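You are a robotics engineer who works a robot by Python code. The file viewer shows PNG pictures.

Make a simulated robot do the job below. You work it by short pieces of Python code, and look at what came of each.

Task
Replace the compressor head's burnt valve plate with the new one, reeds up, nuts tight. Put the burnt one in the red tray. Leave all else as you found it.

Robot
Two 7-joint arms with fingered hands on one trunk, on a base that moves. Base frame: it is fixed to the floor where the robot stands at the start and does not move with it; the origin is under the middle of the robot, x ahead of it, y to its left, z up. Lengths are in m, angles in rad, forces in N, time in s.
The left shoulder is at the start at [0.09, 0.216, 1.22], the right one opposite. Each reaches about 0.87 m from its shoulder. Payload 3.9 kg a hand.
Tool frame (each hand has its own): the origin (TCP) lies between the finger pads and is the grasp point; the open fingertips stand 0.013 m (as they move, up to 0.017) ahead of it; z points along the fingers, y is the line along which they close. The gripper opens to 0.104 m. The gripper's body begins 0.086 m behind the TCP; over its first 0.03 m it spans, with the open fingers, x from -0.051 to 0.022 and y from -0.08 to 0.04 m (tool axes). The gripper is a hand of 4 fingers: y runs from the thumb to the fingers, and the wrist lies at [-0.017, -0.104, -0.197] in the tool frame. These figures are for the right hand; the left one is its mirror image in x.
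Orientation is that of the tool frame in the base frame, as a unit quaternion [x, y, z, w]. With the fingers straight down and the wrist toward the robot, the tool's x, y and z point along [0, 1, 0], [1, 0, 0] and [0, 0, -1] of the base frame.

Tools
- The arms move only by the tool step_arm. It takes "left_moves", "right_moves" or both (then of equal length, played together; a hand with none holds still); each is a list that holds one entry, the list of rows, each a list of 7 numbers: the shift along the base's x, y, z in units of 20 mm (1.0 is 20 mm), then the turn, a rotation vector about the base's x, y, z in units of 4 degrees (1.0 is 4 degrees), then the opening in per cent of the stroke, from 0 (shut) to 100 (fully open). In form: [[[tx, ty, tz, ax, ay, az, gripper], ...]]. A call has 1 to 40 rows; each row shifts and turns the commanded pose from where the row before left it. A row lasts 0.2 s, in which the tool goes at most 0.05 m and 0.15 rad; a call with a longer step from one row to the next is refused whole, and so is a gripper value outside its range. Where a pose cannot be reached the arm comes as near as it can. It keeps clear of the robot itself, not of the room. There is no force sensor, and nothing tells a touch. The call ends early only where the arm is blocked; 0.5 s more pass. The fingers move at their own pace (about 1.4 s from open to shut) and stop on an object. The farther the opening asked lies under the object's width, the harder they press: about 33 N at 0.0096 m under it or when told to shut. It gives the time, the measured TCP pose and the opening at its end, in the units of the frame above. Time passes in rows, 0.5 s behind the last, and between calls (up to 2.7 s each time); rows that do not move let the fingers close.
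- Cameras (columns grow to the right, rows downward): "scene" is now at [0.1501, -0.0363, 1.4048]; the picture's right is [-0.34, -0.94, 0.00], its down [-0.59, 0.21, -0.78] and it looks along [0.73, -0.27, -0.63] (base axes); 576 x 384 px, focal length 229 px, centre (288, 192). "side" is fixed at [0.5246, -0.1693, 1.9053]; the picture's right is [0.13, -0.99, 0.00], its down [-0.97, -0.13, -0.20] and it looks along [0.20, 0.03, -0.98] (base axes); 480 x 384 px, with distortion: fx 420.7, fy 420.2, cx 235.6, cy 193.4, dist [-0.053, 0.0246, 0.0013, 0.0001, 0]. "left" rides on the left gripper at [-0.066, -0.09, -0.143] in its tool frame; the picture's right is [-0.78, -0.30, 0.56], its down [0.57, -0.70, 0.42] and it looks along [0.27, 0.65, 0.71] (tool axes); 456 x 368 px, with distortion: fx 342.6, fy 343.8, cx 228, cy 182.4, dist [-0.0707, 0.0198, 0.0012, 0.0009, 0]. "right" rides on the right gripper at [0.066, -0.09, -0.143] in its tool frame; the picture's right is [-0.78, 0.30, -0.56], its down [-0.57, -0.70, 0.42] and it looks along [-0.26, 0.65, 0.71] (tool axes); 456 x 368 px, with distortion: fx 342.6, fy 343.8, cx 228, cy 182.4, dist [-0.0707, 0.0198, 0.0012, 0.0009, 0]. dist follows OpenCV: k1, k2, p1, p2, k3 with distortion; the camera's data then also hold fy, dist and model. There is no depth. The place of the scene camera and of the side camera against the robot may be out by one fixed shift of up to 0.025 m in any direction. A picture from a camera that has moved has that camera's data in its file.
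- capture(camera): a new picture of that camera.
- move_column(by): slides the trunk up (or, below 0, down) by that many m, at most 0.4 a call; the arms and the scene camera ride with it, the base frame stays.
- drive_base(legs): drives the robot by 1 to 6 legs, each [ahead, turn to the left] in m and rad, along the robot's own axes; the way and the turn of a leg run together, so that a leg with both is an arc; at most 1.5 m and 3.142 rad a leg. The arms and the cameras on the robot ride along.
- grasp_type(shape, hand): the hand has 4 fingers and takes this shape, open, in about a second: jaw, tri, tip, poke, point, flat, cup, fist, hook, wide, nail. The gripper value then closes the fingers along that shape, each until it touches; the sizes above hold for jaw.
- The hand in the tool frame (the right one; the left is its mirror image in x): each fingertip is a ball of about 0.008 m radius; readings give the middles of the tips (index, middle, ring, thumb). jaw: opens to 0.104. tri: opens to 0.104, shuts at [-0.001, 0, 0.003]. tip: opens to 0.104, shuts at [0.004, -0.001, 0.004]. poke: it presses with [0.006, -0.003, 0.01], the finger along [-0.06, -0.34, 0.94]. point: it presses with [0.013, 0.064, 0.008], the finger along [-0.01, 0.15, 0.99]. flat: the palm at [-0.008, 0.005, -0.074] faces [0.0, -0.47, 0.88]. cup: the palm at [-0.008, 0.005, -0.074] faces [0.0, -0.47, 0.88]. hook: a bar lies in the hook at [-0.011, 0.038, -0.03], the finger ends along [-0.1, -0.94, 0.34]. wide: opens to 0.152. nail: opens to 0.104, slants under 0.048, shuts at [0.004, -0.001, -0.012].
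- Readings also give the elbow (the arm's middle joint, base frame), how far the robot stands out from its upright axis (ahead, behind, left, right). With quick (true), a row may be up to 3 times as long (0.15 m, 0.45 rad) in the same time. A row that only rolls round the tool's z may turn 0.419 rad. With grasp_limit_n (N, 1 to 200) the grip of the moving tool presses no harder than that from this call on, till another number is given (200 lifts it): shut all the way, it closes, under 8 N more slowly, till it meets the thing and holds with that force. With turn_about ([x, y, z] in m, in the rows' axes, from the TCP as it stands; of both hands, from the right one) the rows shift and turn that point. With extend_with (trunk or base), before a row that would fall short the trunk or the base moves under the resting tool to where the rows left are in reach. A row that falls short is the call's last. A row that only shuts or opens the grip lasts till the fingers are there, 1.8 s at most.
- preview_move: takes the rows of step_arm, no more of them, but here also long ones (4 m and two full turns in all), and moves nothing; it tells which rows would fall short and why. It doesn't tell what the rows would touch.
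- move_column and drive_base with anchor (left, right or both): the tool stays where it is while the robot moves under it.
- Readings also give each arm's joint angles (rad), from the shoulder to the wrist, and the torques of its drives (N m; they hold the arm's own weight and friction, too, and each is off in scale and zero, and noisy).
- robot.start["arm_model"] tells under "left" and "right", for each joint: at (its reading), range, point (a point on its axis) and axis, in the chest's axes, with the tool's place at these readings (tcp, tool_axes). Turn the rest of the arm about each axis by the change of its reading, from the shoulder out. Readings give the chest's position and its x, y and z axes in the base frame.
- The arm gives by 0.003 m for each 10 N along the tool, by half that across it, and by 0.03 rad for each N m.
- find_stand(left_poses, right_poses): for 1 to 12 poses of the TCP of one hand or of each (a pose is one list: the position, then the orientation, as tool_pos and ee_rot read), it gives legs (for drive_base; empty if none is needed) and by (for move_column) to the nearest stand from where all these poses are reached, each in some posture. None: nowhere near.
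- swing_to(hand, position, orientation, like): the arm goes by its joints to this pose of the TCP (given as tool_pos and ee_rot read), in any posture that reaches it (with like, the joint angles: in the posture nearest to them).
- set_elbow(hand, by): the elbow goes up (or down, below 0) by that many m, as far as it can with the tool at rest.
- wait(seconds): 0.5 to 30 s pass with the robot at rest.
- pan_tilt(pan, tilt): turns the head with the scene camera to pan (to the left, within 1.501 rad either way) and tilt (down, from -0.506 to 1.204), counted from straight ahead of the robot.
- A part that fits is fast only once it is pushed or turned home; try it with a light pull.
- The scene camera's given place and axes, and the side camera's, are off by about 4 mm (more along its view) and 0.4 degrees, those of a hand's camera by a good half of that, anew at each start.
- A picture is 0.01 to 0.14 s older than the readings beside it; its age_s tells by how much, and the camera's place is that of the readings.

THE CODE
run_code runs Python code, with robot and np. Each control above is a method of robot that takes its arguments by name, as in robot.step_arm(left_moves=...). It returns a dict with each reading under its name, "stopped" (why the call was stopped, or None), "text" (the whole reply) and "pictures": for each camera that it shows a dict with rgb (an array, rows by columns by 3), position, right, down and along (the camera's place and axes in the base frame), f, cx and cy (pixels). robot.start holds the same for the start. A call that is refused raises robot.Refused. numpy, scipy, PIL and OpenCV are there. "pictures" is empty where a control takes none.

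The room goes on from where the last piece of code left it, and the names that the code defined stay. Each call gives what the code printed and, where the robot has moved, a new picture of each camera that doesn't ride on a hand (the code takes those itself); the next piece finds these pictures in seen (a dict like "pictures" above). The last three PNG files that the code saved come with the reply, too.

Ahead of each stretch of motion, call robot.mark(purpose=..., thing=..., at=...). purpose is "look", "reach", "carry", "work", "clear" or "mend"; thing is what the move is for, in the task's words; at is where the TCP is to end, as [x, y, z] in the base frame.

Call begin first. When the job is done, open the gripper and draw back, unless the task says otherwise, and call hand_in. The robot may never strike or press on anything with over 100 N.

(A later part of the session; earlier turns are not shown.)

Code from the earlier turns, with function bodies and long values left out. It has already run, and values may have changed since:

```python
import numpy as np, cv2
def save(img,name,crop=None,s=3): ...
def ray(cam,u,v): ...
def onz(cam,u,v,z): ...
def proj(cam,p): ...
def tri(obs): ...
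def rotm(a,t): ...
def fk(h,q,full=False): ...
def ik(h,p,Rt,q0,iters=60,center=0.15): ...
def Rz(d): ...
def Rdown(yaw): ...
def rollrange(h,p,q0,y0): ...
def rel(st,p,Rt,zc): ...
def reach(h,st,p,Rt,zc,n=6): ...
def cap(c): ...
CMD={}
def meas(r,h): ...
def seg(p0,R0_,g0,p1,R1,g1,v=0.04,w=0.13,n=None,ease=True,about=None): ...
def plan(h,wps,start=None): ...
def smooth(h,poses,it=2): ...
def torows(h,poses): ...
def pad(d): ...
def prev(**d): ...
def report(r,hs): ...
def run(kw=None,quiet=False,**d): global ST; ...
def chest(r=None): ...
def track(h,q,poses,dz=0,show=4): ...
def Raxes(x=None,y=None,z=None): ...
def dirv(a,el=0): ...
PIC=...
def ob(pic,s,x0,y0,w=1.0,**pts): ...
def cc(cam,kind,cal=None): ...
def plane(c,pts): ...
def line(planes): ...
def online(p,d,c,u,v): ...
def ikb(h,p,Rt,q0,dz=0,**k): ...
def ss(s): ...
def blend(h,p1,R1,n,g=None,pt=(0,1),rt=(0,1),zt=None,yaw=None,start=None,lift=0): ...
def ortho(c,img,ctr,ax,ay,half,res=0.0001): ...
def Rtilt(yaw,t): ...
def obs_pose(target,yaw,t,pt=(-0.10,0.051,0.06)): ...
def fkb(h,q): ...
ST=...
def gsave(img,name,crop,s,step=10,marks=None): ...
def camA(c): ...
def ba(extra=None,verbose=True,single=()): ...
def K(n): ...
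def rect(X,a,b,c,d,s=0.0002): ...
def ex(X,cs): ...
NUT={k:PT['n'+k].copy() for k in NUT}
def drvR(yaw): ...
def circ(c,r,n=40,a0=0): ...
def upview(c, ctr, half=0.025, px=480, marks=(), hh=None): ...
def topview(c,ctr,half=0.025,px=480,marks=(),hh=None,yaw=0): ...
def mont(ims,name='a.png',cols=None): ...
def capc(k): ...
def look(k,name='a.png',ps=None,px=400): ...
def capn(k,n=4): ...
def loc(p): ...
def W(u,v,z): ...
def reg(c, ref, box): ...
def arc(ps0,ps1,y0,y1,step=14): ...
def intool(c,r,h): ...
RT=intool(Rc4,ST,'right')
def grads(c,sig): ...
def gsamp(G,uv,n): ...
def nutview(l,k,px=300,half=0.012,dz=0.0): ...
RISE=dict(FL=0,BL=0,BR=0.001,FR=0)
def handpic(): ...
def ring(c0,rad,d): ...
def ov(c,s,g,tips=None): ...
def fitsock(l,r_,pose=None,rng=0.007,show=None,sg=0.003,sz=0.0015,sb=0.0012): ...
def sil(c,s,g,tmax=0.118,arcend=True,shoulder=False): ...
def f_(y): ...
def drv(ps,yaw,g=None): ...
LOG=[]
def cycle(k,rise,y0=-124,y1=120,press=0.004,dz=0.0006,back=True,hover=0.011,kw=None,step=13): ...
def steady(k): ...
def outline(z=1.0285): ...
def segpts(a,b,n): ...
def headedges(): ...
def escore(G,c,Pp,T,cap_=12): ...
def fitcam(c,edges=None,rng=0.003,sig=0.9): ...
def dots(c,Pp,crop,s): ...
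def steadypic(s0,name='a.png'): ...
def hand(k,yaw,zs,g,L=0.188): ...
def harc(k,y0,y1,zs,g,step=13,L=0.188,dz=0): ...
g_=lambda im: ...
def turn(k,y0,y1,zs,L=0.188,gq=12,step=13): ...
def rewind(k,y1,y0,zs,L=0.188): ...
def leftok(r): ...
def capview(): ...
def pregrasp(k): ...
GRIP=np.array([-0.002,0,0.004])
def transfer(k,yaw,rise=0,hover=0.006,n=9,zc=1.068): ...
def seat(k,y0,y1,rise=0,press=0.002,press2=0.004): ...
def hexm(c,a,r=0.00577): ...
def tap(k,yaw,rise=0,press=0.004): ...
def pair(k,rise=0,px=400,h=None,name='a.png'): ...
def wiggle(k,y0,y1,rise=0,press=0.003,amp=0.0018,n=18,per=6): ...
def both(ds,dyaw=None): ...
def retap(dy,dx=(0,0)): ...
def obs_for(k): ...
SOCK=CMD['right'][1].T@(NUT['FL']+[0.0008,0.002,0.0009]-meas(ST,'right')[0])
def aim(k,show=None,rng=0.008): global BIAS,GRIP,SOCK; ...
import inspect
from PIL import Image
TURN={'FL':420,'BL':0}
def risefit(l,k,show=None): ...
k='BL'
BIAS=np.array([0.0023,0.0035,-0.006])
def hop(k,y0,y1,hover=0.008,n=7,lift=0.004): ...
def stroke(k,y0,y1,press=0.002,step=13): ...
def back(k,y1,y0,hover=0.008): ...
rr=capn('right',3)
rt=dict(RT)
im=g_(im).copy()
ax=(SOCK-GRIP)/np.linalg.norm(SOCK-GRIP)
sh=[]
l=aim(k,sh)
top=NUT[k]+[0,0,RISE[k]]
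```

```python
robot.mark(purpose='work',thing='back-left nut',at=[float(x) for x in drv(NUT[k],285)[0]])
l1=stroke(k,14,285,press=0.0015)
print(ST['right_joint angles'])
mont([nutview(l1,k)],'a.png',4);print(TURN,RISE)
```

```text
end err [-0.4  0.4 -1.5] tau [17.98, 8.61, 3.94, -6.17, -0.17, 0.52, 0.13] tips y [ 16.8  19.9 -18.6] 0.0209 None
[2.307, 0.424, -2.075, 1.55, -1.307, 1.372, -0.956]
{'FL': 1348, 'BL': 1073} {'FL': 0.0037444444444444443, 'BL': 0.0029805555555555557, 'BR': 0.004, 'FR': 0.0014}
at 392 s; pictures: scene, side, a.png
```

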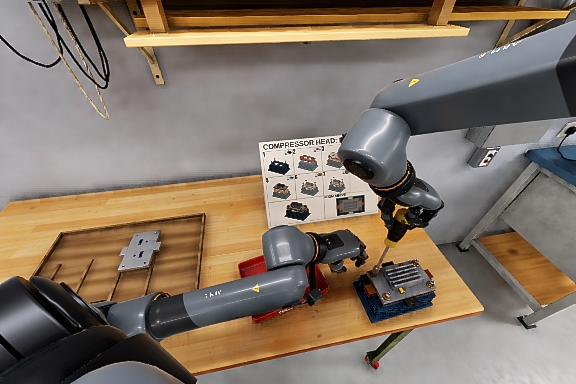

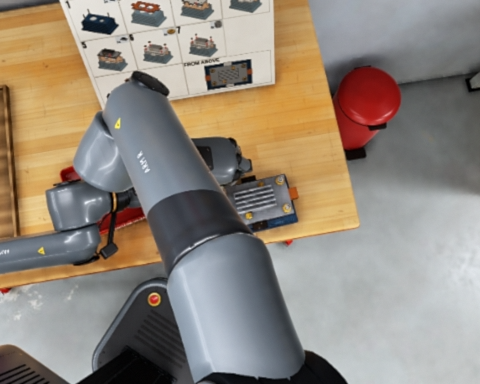

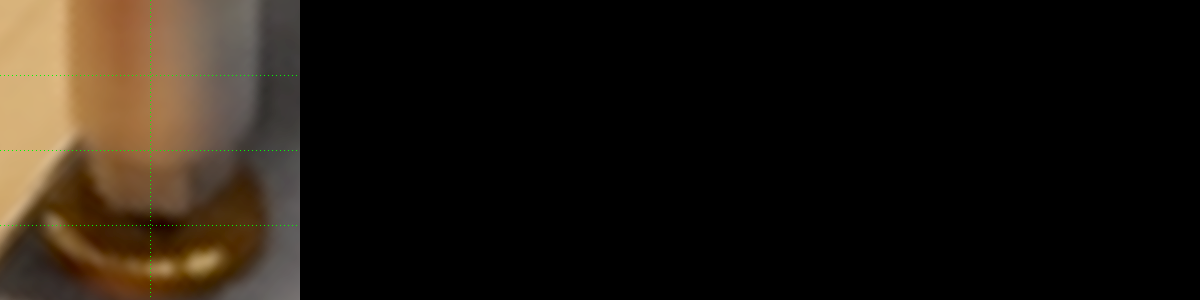

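```python
top=NUT[k]+[0,0,RISE[k]-0.0015]
for y1 in (380,420,480,555):
    print(y1);r=prev(right=arc(top,top,285,y1,13))
q=track('right',np.array(ST['right_joint angles']),arc(top,top,285,480,13),show=2)
```

```text
380
every row is in reach
right fingertips at the last pose, as now bent (base frame): [[0.7, -0.109, 1.237], [0.709, -0.126, 1.238], [0.69, -0.153, 1.303], [0.669, -0.129, 1.237]]
420
right hand would fall short: row 10, 11, 12, 13 (row 10: joint 7 at its end (1 is at the shoulder); short by 0.0 m and 0.087 rad; another posture of the arm reaches the last pose; with extend_with the robot looks for a place from which the rows are in reach)
right fingertips at the last pose, as now bent (base frame): [[0.688, -0.106, 1.237], [0.706, -0.113, 1.238], [0.709, -0.147, 1.303], [0.677, -0.141, 1.237]]
480
right hand would fall short: row 10, 11, 12, 13, 14, 15, 16, 17 (row 10: joint 7 at its end (1 is at the shoulder); short by 0.001 m and 0.209 rad; another posture of the arm reaches the last pose; with extend_with the robot looks for a place from which the rows are in reach)
right fingertips at the last pose, as now bent (base frame): [[0.673, -0.116, 1.237], [0.688, -0.104, 1.238], [0.718, -0.119, 1.303], [0.698, -0.143, 1.237]]
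555
right hand would fall short: row 10, 11, 12, 13, 14, 15, 16, 17, 18, 19, 20, 21, 22, 23 (row 10: joint 7 at its end (1 is at the shoulder); short by 0.001 m and 0.192 rad; another posture of the arm reaches the last pose; with extend_with the robot looks for a place from which the rows are in reach)
right fingertips at the last pose, as now bent (base frame): [[0.678, -0.138, 1.237], [0.67, -0.12, 1.238], [0.692, -0.095, 1.303], [0.711, -0.121, 1.237]]
   1 [ 2.17  0.6  -1.86  1.69 -1.59  1.42 -1.09] 0.0
   3 [ 2.06  0.8  -1.75  1.87 -1.82  1.25 -1.4 ] 0.0
   5 [ 1.91  0.99 -1.65  1.96 -1.88  1.   -1.86] 0.0
   7 [ 1.75  1.11 -1.58  1.92 -1.66  0.74 -2.55] 0.0
   8 [ 1.57  1.13 -1.43  1.87 -1.48  0.74 -2.97] 0.0043
   9 [ 1.2   1.   -1.01  1.77 -1.49  0.98 -2.97] 0.1285
   10 [ 1.04  0.82 -0.78  1.63 -1.5   1.21 -2.97] 0.2329
   11 [ 1.01  0.66 -0.65  1.48 -1.51  1.41 -2.97] 0.3237
   12 [ 1.04  0.52 -0.59  1.3  -1.52  1.58 -2.97] 0.4072
   13 [ 1.12  0.41 -0.58  1.09 -1.52  1.72 -2.97] 0.4898
   14 [ 1.23  0.31 -0.61  0.85 -1.53  1.84 -2.97] 0.5787
   15 [ 1.34  0.22 -0.66  0.61 -1.53  1.92 -2.97] 0.6571
   16 [ 1.42  0.16 -0.7   0.44 -1.53  1.94 -2.97] 0.7083
at 392 s; pictures: scene, side
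```

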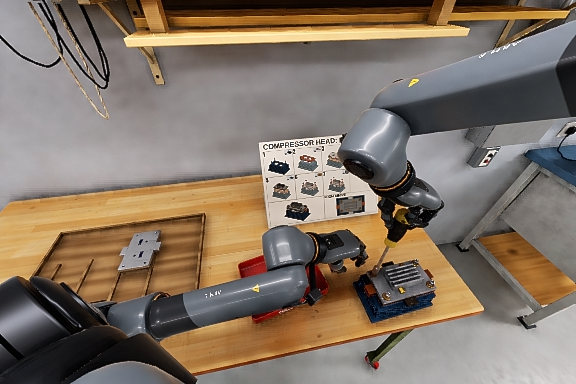

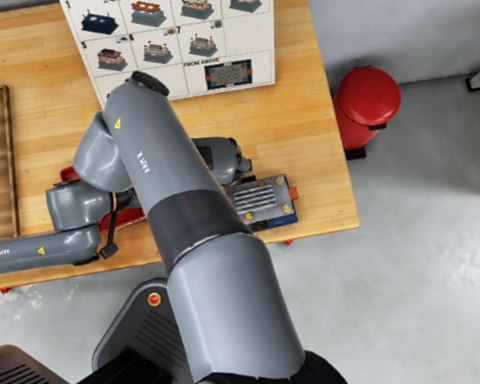

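```python
robot.mark(purpose='work',thing='back-left nut',at=[float(x) for x in drv(NUT[k],18)[0]])
back(k,285,18,0.009)
print(ST['right_joint angles'])
sh=[];l=aim(k,sh)
mont(sh+risefit(l,[k,'FL']),'a.png',4)
```

```text
[2.475, 0.848, -2.539, 2.173, 0.471, -0.099, 1.976]
sock [ -4.1  -8.5 197.6] grip [-1.9  2. ] sh [2.5 2.2] -28.4 fix r [-1.  1.] 19 l [0.2 2. ] 19 bias [-0.1  3.1 -9.2] tips [ 16.8  19.9 -17.2] 0.0208 off [-1.7 -0.2 12.2]
at 397 s; pictures: scene, side, a.png
```

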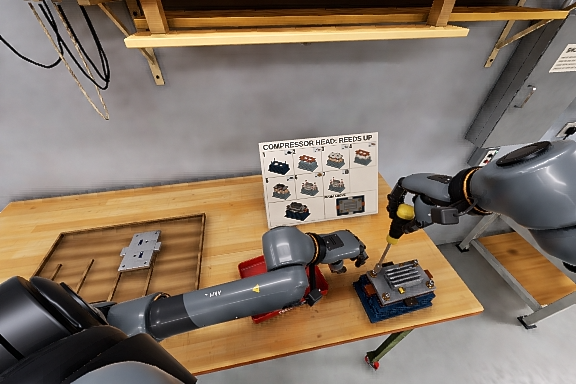

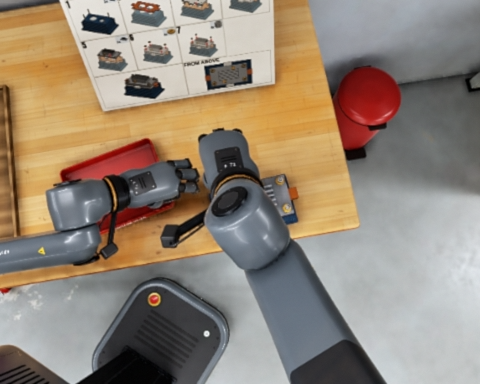

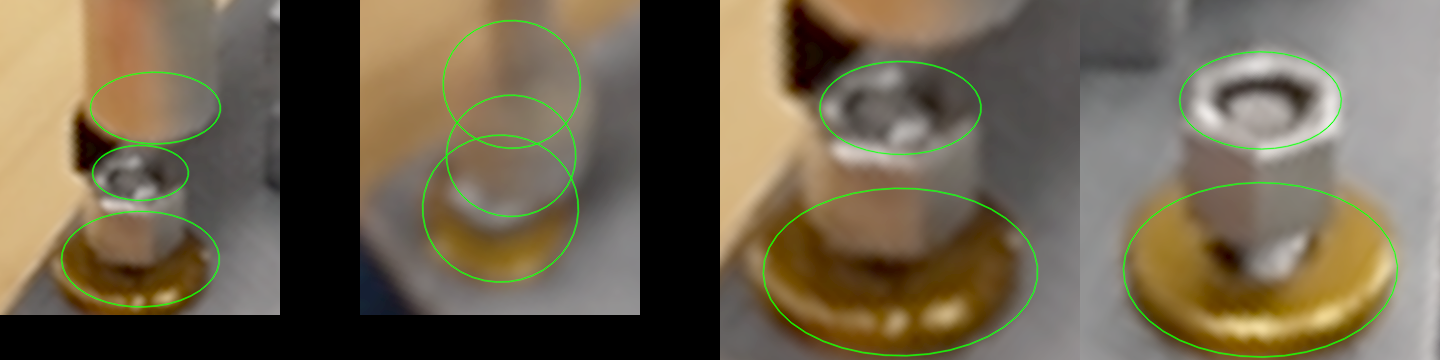

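```python
RISE['BL']=0.0028
robot.mark(purpose='work',thing='back-left nut',at=[float(x) for x in drv(NUT[k],340)[0]])
l1=stroke(k,18,340,press=0.0015)
print(ST['right_joint angles'])
top=NUT[k]+[0,0,RISE[k]]
if not ST['stopped']:
    r=run(right=[drv(top+[0,0,z],340) for z in (0.002,0.008,0.016)])
l=capn('left',3)
mont([nutview(l1,k)]+risefit(l,['BL','FL']),'a.png',5);print(TURN,RISE,ST['right_fingertips'])
```

```text
end err [ 1.5 -1.2 -2.5] tau [16.19, 6.07, 5.01, -5.76, -0.31, -0.12, 0.07] tips y [ 16.2  19.9 -17.2] 0.0213 None
[2.32, 0.766, -2.089, 1.911, -1.707, 0.796, -1.539]
right p [ 0.6913 -0.1219  1.2575] err mm [  1.9   2.4 -10.8] rot err deg [-0.06 -0.06  0.37] w 0.0213 
   q [2.339, 0.799, -2.075, 1.909, -1.662, 0.813, -1.597] tau [17.19, 6.05, 5.53, -6.48, -0.02, -0.09, 0.05]
{'FL': 1348, 'BL': 1395} {'FL': 0.0037444444444444443, 'BL': 0.0036944444444444446, 'BR': 0.004, 'FR': 0.0014} [[0.0081, 0.0162, 0.0031], [-0.0111, 0.0199, 0.0035], [-0.0302, -0.0038, -0.0646], [0.0006, -0.0172, 0.0022]]
at 404 s; pictures: scene, side, a.png
```

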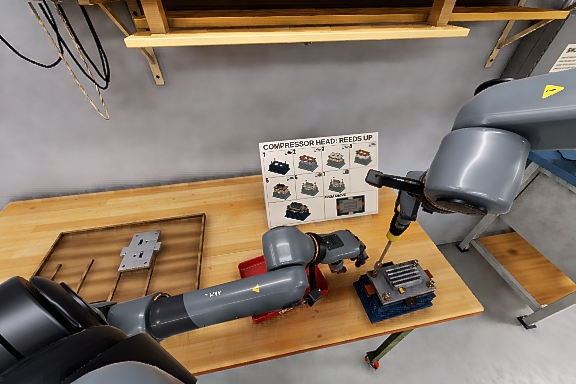

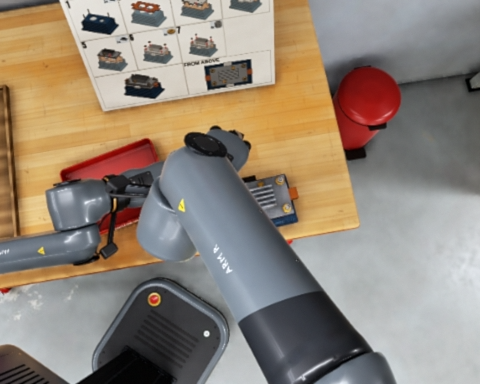

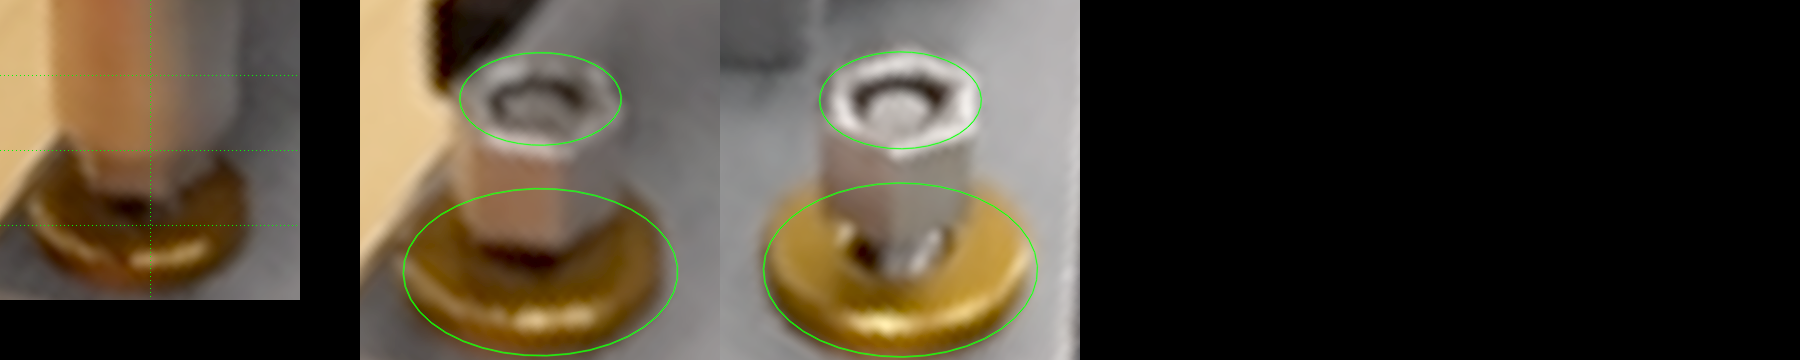

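```python
sd=capn('side',6);s=capn('scene',6)
a=cv2.resize(sd['rgb'][0:115,70:285],None,fx=6,fy=6,interpolation=cv2.INTER_CUBIC)
Image.fromarray(a).save('a.png')
print(list(PIC.keys()))
for uv in [(358,228),(322,65),(0,288)]:
    print(np.round(onz(sd,uv,0.937),3))
for uv in [(484,311),(382,173)]:
    print(np.round(onz(s,uv,0.937),3))
im=topview(s,np.array([0.75,-0.05,0.937]),half=0.45,px=900,hh=0.3)
Image.fromarray(im).save('b.png')
```

```text
['C', 'C2', 'C3', 'S', 'L', 'L3', 'L4', 'R', 'R3', 'L5', 'L6', 'C6', 'L7', 'R7', 'S7', 'C7', 'R9', 'L10', 'R10', 'L11', 'R11', 'R8']
Traceback (most recent call last):
  File "code130", line 6, in <module>
    print(np.round(onz(sd,uv,0.937),3))
                   ~~~^^^^^^^^^^^^^
TypeError: onz() missing 1 required positional argument: 'z'
at 404 s; pictures: a.png
```

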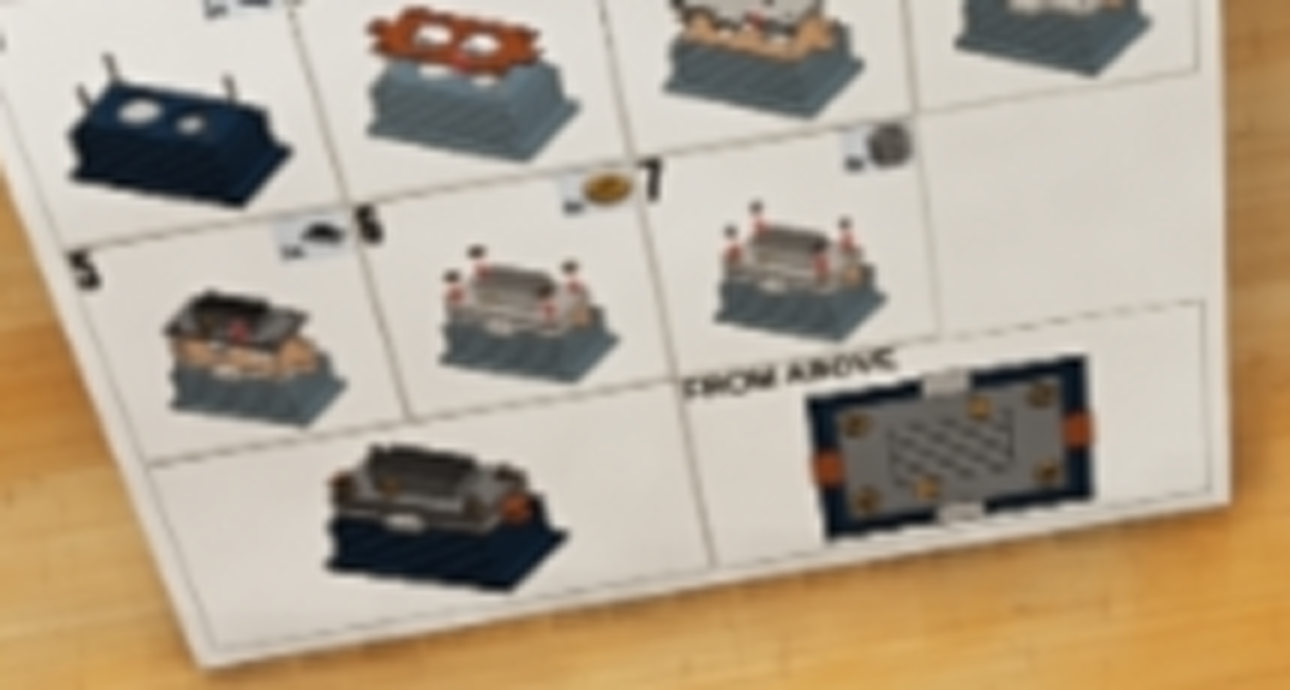

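```python
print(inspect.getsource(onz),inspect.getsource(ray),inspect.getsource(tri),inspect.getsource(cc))
for uv in [(358,228),(322,65),(0,288)]:
    print(np.round(onz(sd,*uv,0.937),3))
for uv in [(484,311),(382,173)]:
    print(np.round(onz(s,*uv,0.937),3))
grid=[np.array([[x,-0.5,0.937],[x,0.5,0.937]]) for x in np.arange(0.5,1.06,0.1)]+[np.array([[0.45,y,0.937],[1.1,y,0.937]]) for y in np.arange(-0.5,0.45,0.1)]
im=topview(s,np.array([0.75,-0.05,0.937]),half=0.45,px=900,hh=0.3,marks=grid)
Image.fromarray(im).save('b.png')
a=cv2.resize(s['rgb'][125:230,255:390],None,fx=8,fy=8,interpolation=cv2.INTER_CUBIC)
Image.fromarray(a).save('a.png')
```

```text
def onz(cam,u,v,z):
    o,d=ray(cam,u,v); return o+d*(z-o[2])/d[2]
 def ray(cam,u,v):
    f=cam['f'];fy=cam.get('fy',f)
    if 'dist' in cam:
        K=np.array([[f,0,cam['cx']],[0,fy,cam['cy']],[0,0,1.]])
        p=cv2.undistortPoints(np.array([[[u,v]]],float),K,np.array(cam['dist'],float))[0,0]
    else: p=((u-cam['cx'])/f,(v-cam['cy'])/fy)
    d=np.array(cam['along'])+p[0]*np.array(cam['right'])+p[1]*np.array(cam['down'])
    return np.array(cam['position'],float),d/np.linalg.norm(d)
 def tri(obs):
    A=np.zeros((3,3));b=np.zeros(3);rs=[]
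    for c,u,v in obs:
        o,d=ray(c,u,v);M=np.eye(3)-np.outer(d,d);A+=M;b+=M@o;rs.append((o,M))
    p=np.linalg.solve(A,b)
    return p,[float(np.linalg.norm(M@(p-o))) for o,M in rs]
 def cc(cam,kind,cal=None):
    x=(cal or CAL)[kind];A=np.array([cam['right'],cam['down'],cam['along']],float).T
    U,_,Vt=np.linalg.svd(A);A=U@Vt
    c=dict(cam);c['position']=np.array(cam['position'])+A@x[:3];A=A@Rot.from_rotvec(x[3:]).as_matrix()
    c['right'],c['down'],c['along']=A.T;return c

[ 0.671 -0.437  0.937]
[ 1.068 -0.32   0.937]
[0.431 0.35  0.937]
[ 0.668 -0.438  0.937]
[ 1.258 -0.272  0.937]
at 404 s; pictures: b.png, a.png
```

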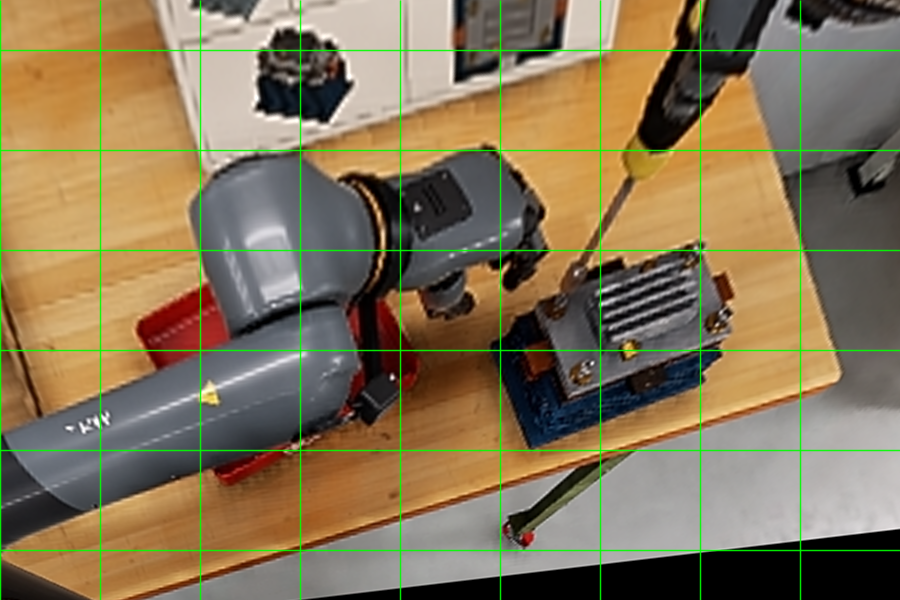

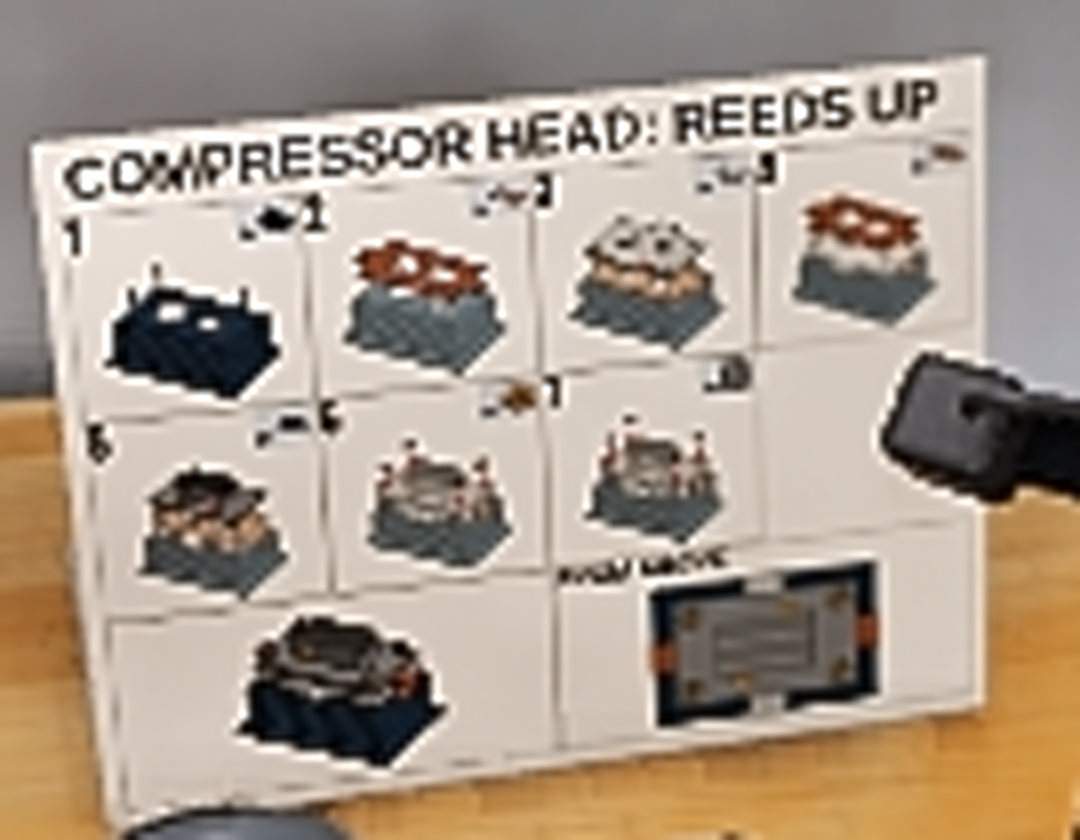

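```python
RISE['BL']=0.0035;RISE['FL']=0.0038;RISE['FR']=0.0037
robot.mark(purpose='work',thing='back-left nut',at=[float(x) for x in drv(NUT[k],372)[0]])
top=NUT[k]+[0,0,RISE[k]]
r=run(right=arc(top+[0,0,0.016],top+[0,0,0.009],340,232,18),quiet=True)
sh=[];l=aim(k,sh)
ok=(not ST['stopped']) and ST['right_width']>0.0195 and abs(SOCK[0])<0.012 and SOCK[2]<0.203
if ok:
    l1=stroke(k,232,372,press=0.0005)
    top=NUT[k]+[0,0,RISE[k]]
    if not ST['stopped']:
        r=run(right=[drv(top+[0,0,z],372) for z in (0.002,0.006,0.012)])
    l=capn('left',3)
    sh+=[nutview(l1,k)]
mont(sh+risefit(l,['BL','FL']),'a.png',5);print(TURN,RISE,ST['right_fingertips'])
```

```text
sock [  0.2  -6.7 197.8] grip [-2.4  3.3] sh [-1.  -1.2] -30.2 fix r [1.8 2.1] 18 l [-1.7  1.2] 20 bias [  2.3   3.6 -11.8] tips [ 16.8  19.9 -17.8] 0.0217 off [ 3.1 -5.   9.8]
  end err [-0.3  0.2  0.2] tau [17.67, 4.69, 6.35, -4.84, 0.38, -0.97, 0.15] tips y [ 16.8  19.9 -17.6] 0.021 None
right p [ 0.6861 -0.1229  1.2555] err mm [  0.8   3.  -11.7] rot err deg [-0.11 -0.21  0.02] w 0.021 
   q [2.196, 1.002, -2.056, 1.923, -1.499, 0.515, -2.407] tau [16.75, 4.11, 6.54, -5.43, 0.53, -1.12, 0.11]
{'FL': 1348, 'BL': 1535} {'FL': 0.0038, 'BL': 0.0038888888888888888, 'BR': 0.004, 'FR': 0.0037} [[0.0083, 0.0168, 0.0031], [-0.0111, 0.0199, 0.0035], [-0.0302, -0.0038, -0.0646], [0.0, -0.0176, 0.0015]]
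at 412 s; pictures: scene, side, a.png
```

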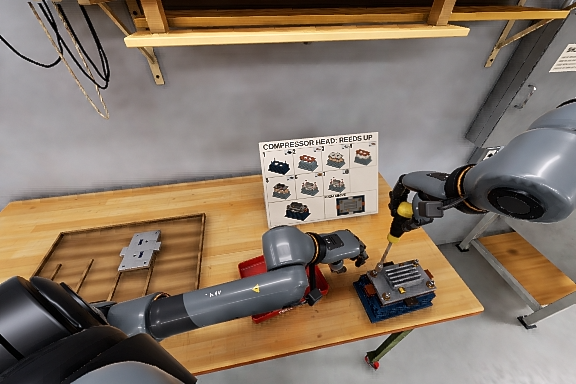

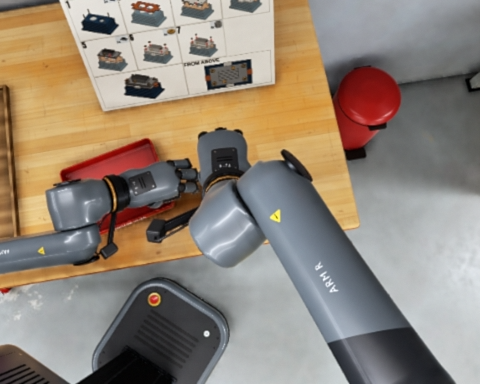

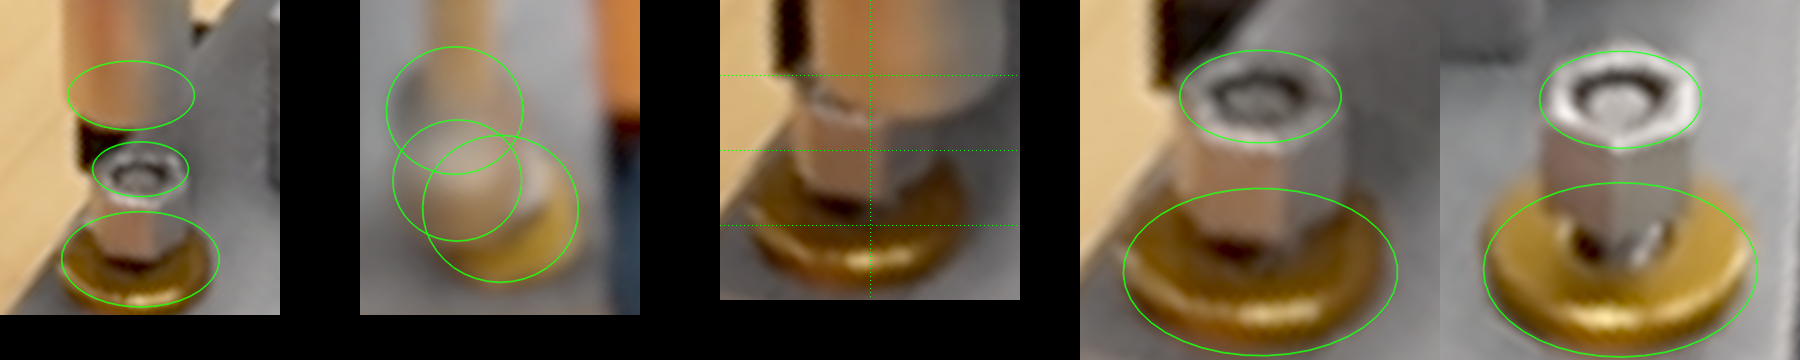

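```python
def patch(c,k,px=480,half=0.012):
    return upview(c,NUT[k]+[0,0,-0.004],half=half,px=px).astype(np.float32)
def shift_of(A,B,box,rng=40):
    x0,y0,x1,y1=box;T=A[y0:y1,x0:x1];S=B[max(y0-rng,0):y1+rng,max(x0-rng,0):x1+rng]
    m=cv2.matchTemplate(S,T,cv2.TM_CCOEFF_NORMED);_,mx,_,(x,y)=cv2.minMaxLoc(m)
    return x+max(x0-rng,0)-x0,y+max(y0-rng,0)-y0,round(mx,2)
l=capn('left',6);lc,_,_=fitcam(l,rng=0.004,sig=0.8)
A=patch(lc,'BL')
ims=[]
for i in (-1,-2,-3,-4,-5,-6):
    B=patch(LOG[i][0],'BL')
    print(i,'washer',shift_of(A,B,(70,370,400,440)),'top',shift_of(A,B,(150,130,330,215),60),'body',shift_of(A,B,(130,230,350,340),60))
    ims.append(g_(B.astype(np.uint8)))
mont([g_(A.astype(np.uint8))]+ims[:3],'a.png',4)
```

```text
-1 washer (-1, 7, 0.98) top (-1, 7, 0.97) body (-2, 6, 0.98)
-2 washer (-4, 10, 0.8) top (-57, 15, 0.72) body (-12, 21, 0.97)
-3 washer (-5, 6, 0.88) top (49, -14, 0.62) body (-29, 9, 0.78)
-4 washer (-10, 12, 0.91) top (-28, 54, 0.65) body (-13, 41, 0.88)
-5 washer (-10, 6, 0.84) top (-30, 57, 0.61) body (-6, 42, 0.94)
-6 washer (-8, 5, 0.79) top (24, 2, 0.53) body (-8, 49, 0.85)
at 412 s; pictures: a.png
```

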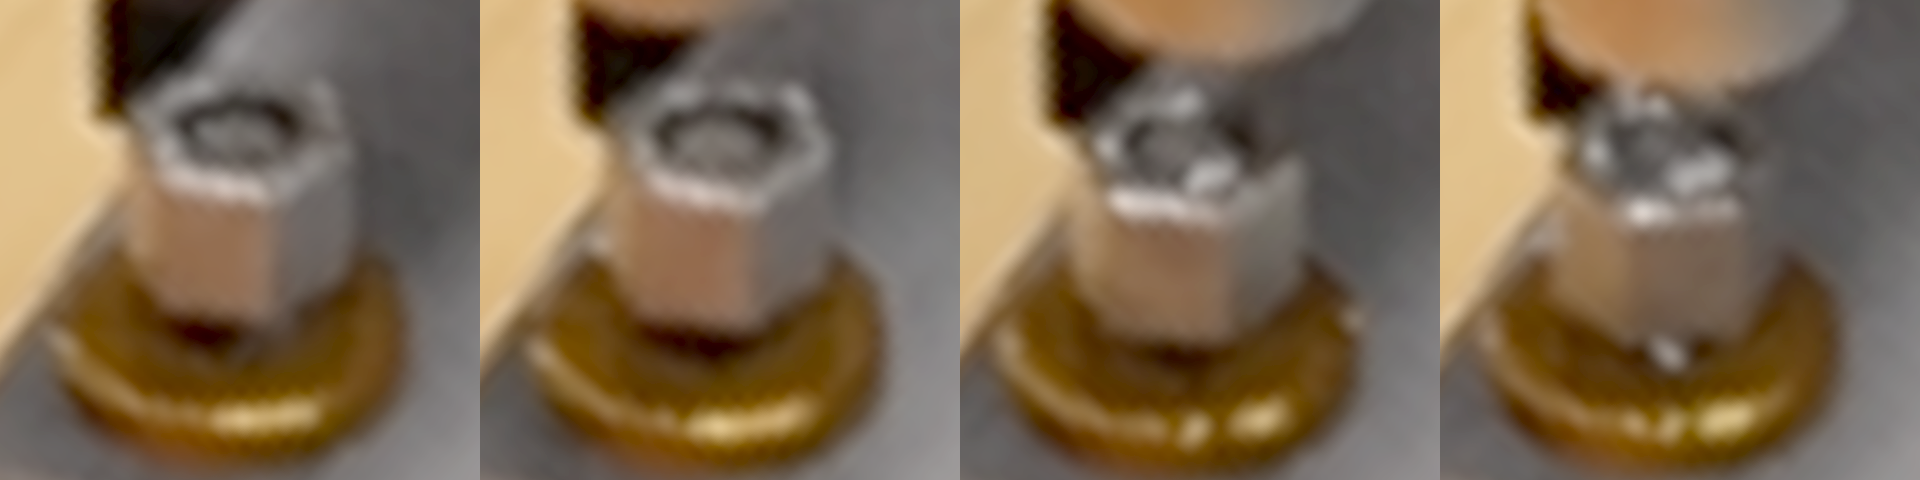

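```python
def gl(im):
    im=g_(im.astype(np.uint8)).copy()
    for y in range(0,480,40): im[y,::3]=(0,255,0)
    return im
B=patch(LOG[-7][0],'BL');print(shift_of(A,B,(70,370,400,440)))
C=patch(lc,'FL');D=patch(LOG[-11][0],'FL');print(shift_of(C,D,(70,370,400,440)))
mont([gl(A),gl(B),gl(C),gl(D)],'a.png',4)
```

```text
(8, 13, 0.88)
(6, 13, 0.92)
at 412 s; pictures: a.png
```

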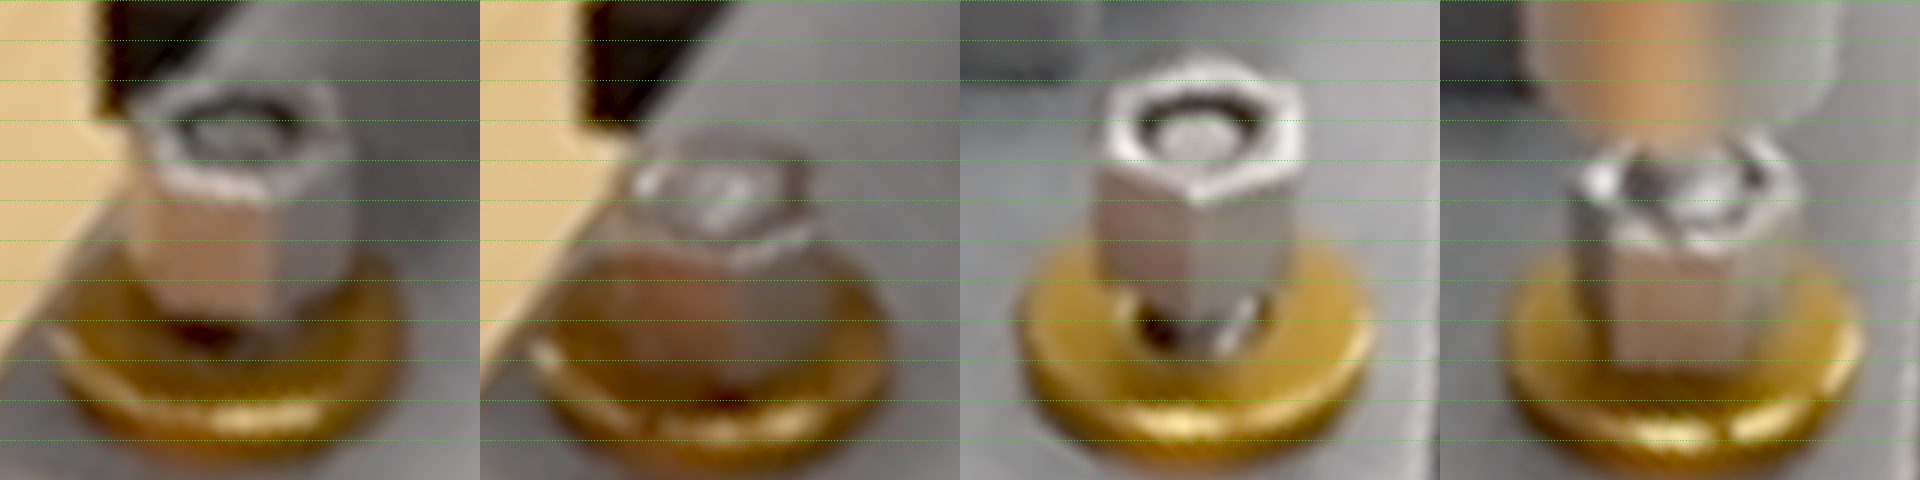

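```python
RISE['BL']=0.0029;RISE['FL']=0.0035
robot.mark(purpose='work',thing='back-left nut',at=[float(x) for x in drv(NUT[k],372)[0]])
top=NUT[k]+[0,0,RISE[k]]
S_old=SOCK.copy()
sh=[];l=aim(k,sh)
S_372=SOCK.copy();B_372=BIAS.copy()
ps0=CMD['right'][0]+CMD['right'][1]@SOCK+BIAS
r=run(right=plan('right',[dict(p=drv(top+[0,0,0.009],368)[0],R=drv(top,368)[1],n=1,ease=False)])+arc(top+[0,0,0.009],top+[0,0,0.008],368,20,18),quiet=True)
print(ST['right_joint angles'])
l=aim(k,sh)
mont(sh,'a.png',4)
```

```text
sock [ -0.8  -8.3 197. ] grip [-2.2  2.8] sh [1. 0.] -28.8 fix r [-1.5  0.4] 19 l [-1.4  0.7] 19 bias [  0.4   3.4 -11.7] tips [ 16.8  19.9 -17.6] 0.021 off [-3.6 -0.2 16.8]
[2.477, 0.84, -2.567, 2.108, 0.136, -0.019, 2.271]
sock [  0.1 -10.1 197.3] grip [-2.3  3.7] sh [0.3 0.6] -30.2 fix r [-0.   0.5] 19 l [-0.   0.9] 19 bias [  0.5   4.4 -11.3] tips [ 15.5  19.9 -17.9] 0.0214 off [-1.2  1.7 10.9]
at 417 s; pictures: scene, side, a.png
```

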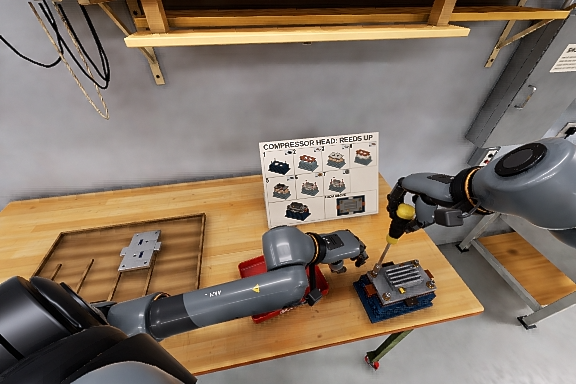

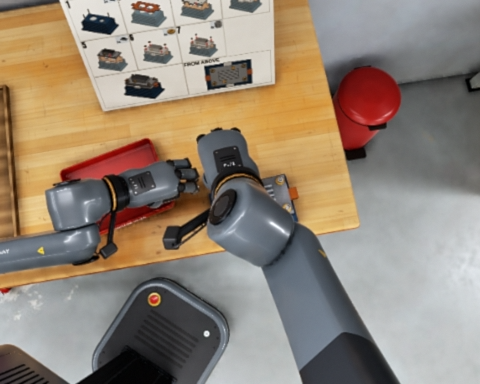

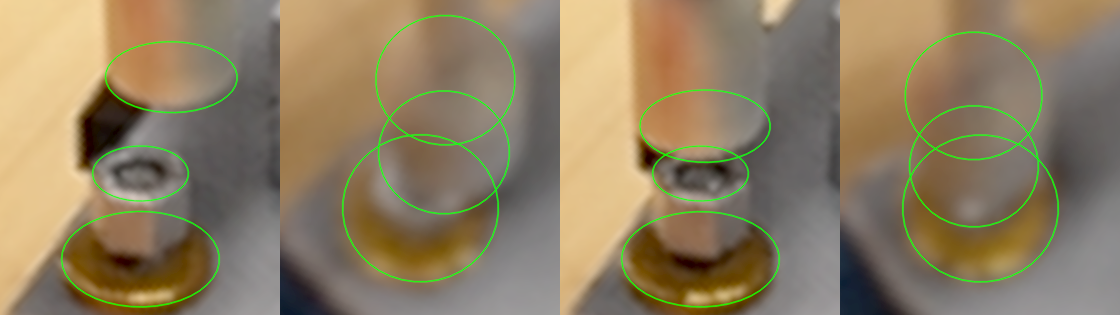

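```python
robot.mark(purpose='work',thing='back-left nut',at=[float(x) for x in drv(NUT[k],372)[0]])
top=NUT[k]+[0,0,RISE[k]]
l1=stroke(k,20,200,press=0.0035)
print(ST['right_joint angles'])
mont([gl(patch(l1,'BL'))],'a.png',4);print(TURN,RISE,ST['right_fingertips'])
```

```text
end err [-0.  -2.5  3.1] tau [18.77, 7.51, 2.27, -4.85, 0.39, 0.03, 0.08] tips y [ 15.5  18.8 -17.9] 0.0218 None
[1.99, 0.197, -2.176, 0.791, -0.658, 1.981, -0.126]
{'FL': 1348, 'BL': 1715} {'FL': 0.0035, 'BL': 0.0034, 'BR': 0.004, 'FR': 0.0037} [[0.0076, 0.0155, 0.0032], [-0.0104, 0.0188, 0.0032], [-0.0302, -0.0038, -0.0646], [-0.0013, -0.0179, 0.0019]]
at 421 s; pictures: scene, side, a.png
```

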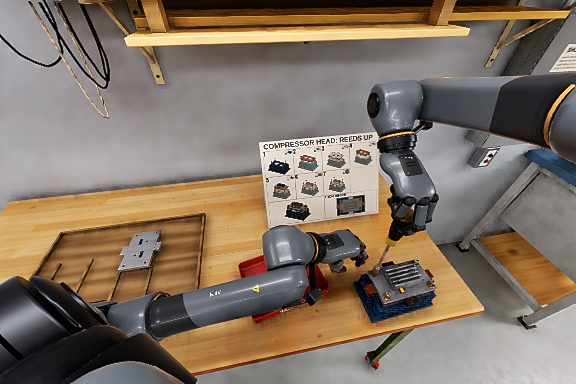

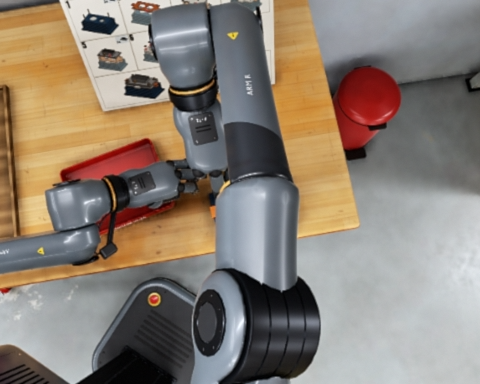

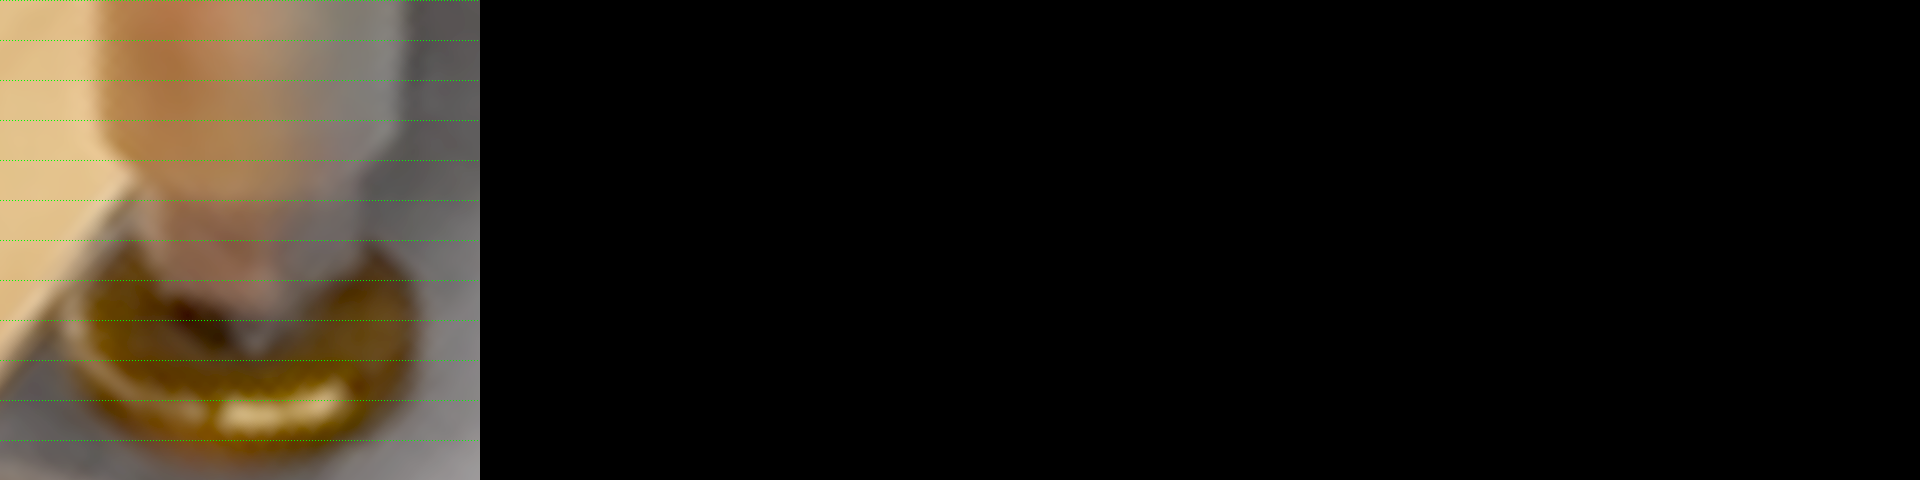

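```python
top=NUT[k]+[0,0,RISE[k]]
r=run(right=arc(top+[0,0,-0.0035],top+[0,0,-0.002],200,372,13));RISE[k]+=0.00048
l1=capn('left',2)
top=NUT[k]+[0,0,RISE[k]]
if not ST['stopped']:
    r=run(right=[drv(top+[0,0,z],372) for z in (0.001,0.005,0.010)],quiet=True)
l=capn('left',4);lc,_,_=fitcam(l,rng=0.004,sig=0.8)
mont([gl(patch(l1,'BL')),gl(patch(lc,'BL')),gl(patch(lc,'FL')),gl(patch(lc,'FR'))],'a.png',4);print(RISE,ST['right_fingertips'])
```

```text
right p [ 0.6868 -0.1241  1.2432] err mm [ 0.3  2.8 -8.6] rot err deg [-0.19 -0.31  0.42] w 0.0219 
   q [2.204, 0.979, -2.093, 1.934, -1.58, 0.461, -2.321] tau [14.89, 3.27, 5.25, -4.14, 0.35, -0.48, 0.05]
{'FL': 0.0035, 'BL': 0.0038799999999999998, 'BR': 0.004, 'FR': 0.0037} [[0.0074, 0.0163, 0.0027], [-0.0108, 0.0192, 0.0026], [-0.0302, -0.0038, -0.0646], [0.0, -0.0185, 0.0021]]
at 426 s; pictures: scene, side, a.png
```

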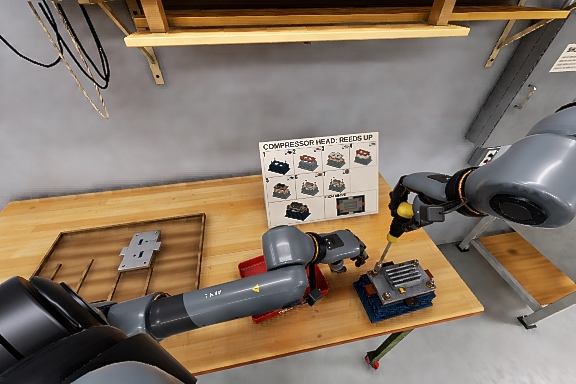

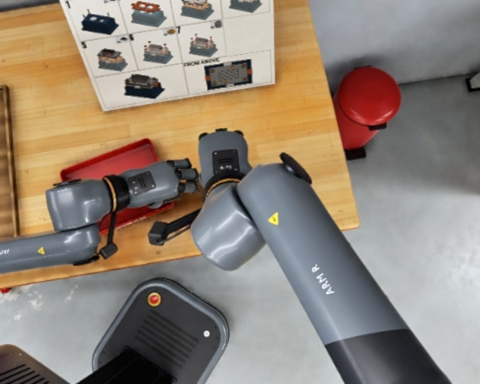

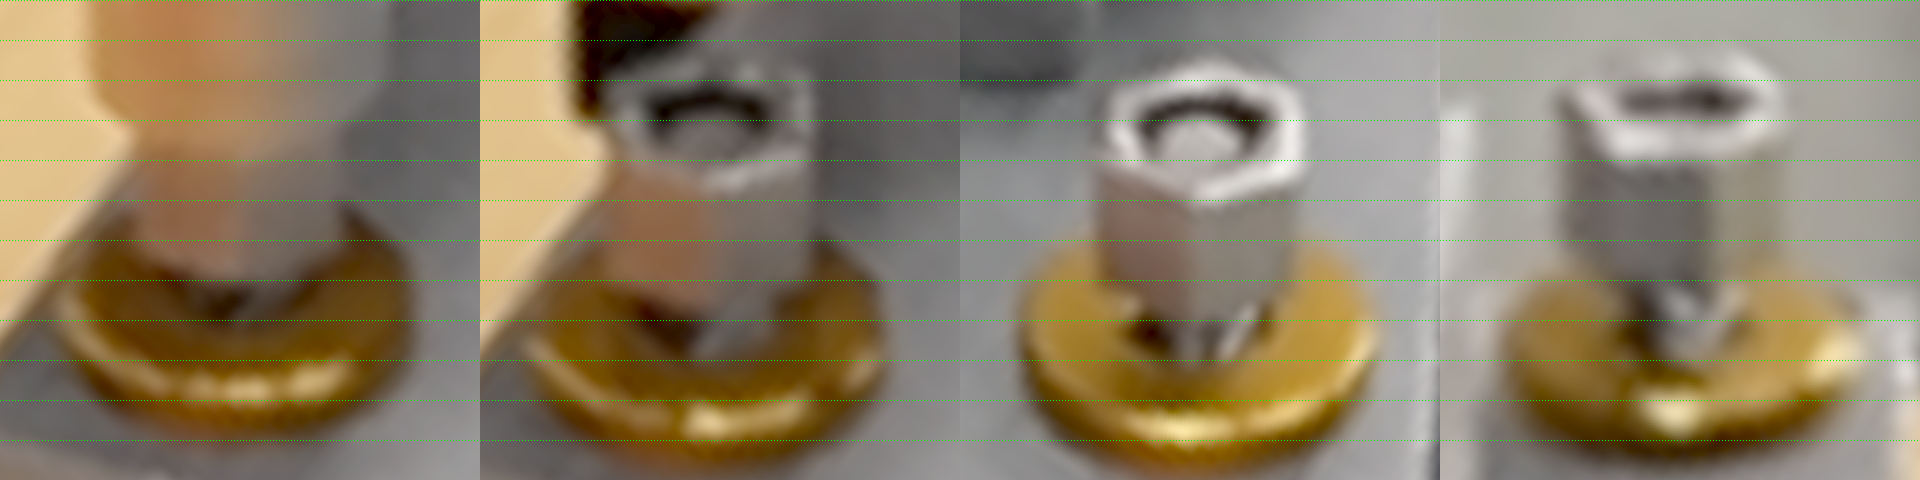

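```python
RISE['BL']=0.004;k='FL'
pr=hop('FL',372,195,hover=0.008,n=8,lift=0.003)
top=NUT[k]
r=prev(right=pr+arc(top,top,195,365,13))
if 'every row' in r['text']:
    robot.mark(purpose='reach',thing='front-left nut',at=[float(x) for x in pr[-1][0]])
    r=run(right=pr)
    sh=[];l=aim(k,sh)
    mont(sh,'a.png',4)
```

```text
every row is in reach
right fingertips at the last pose, as now bent (base frame): [[0.649, -0.136, 1.237], [0.652, -0.155, 1.238], [0.627, -0.175, 1.303], [0.615, -0.147, 1.236]]
right p [ 0.64   -0.1493  1.2496] err mm [  2.    1.8 -12.3] rot err deg [0.14 0.14 0.29] w 0.0216 
   q [2.161, 0.393, -2.297, 1.21, -0.517, 1.798, -0.031] tau [20.43, 8.47, 3.4, -6.49, 0.8, 1.26, 0.13]
sock [ -1.2  -4.5 196.8] grip [-2.9  5.9] sh [1.1 0.4] -27.8 fix r [1.4 1.2] 20 l [-0.1  1.8] 19 bias [  3.5   3.8 -12.3] tips [ 16.3  19.2 -17.9] 0.0216 off [-2.8  0.1 11.4]
at 430 s; pictures: scene, side, a.png
```

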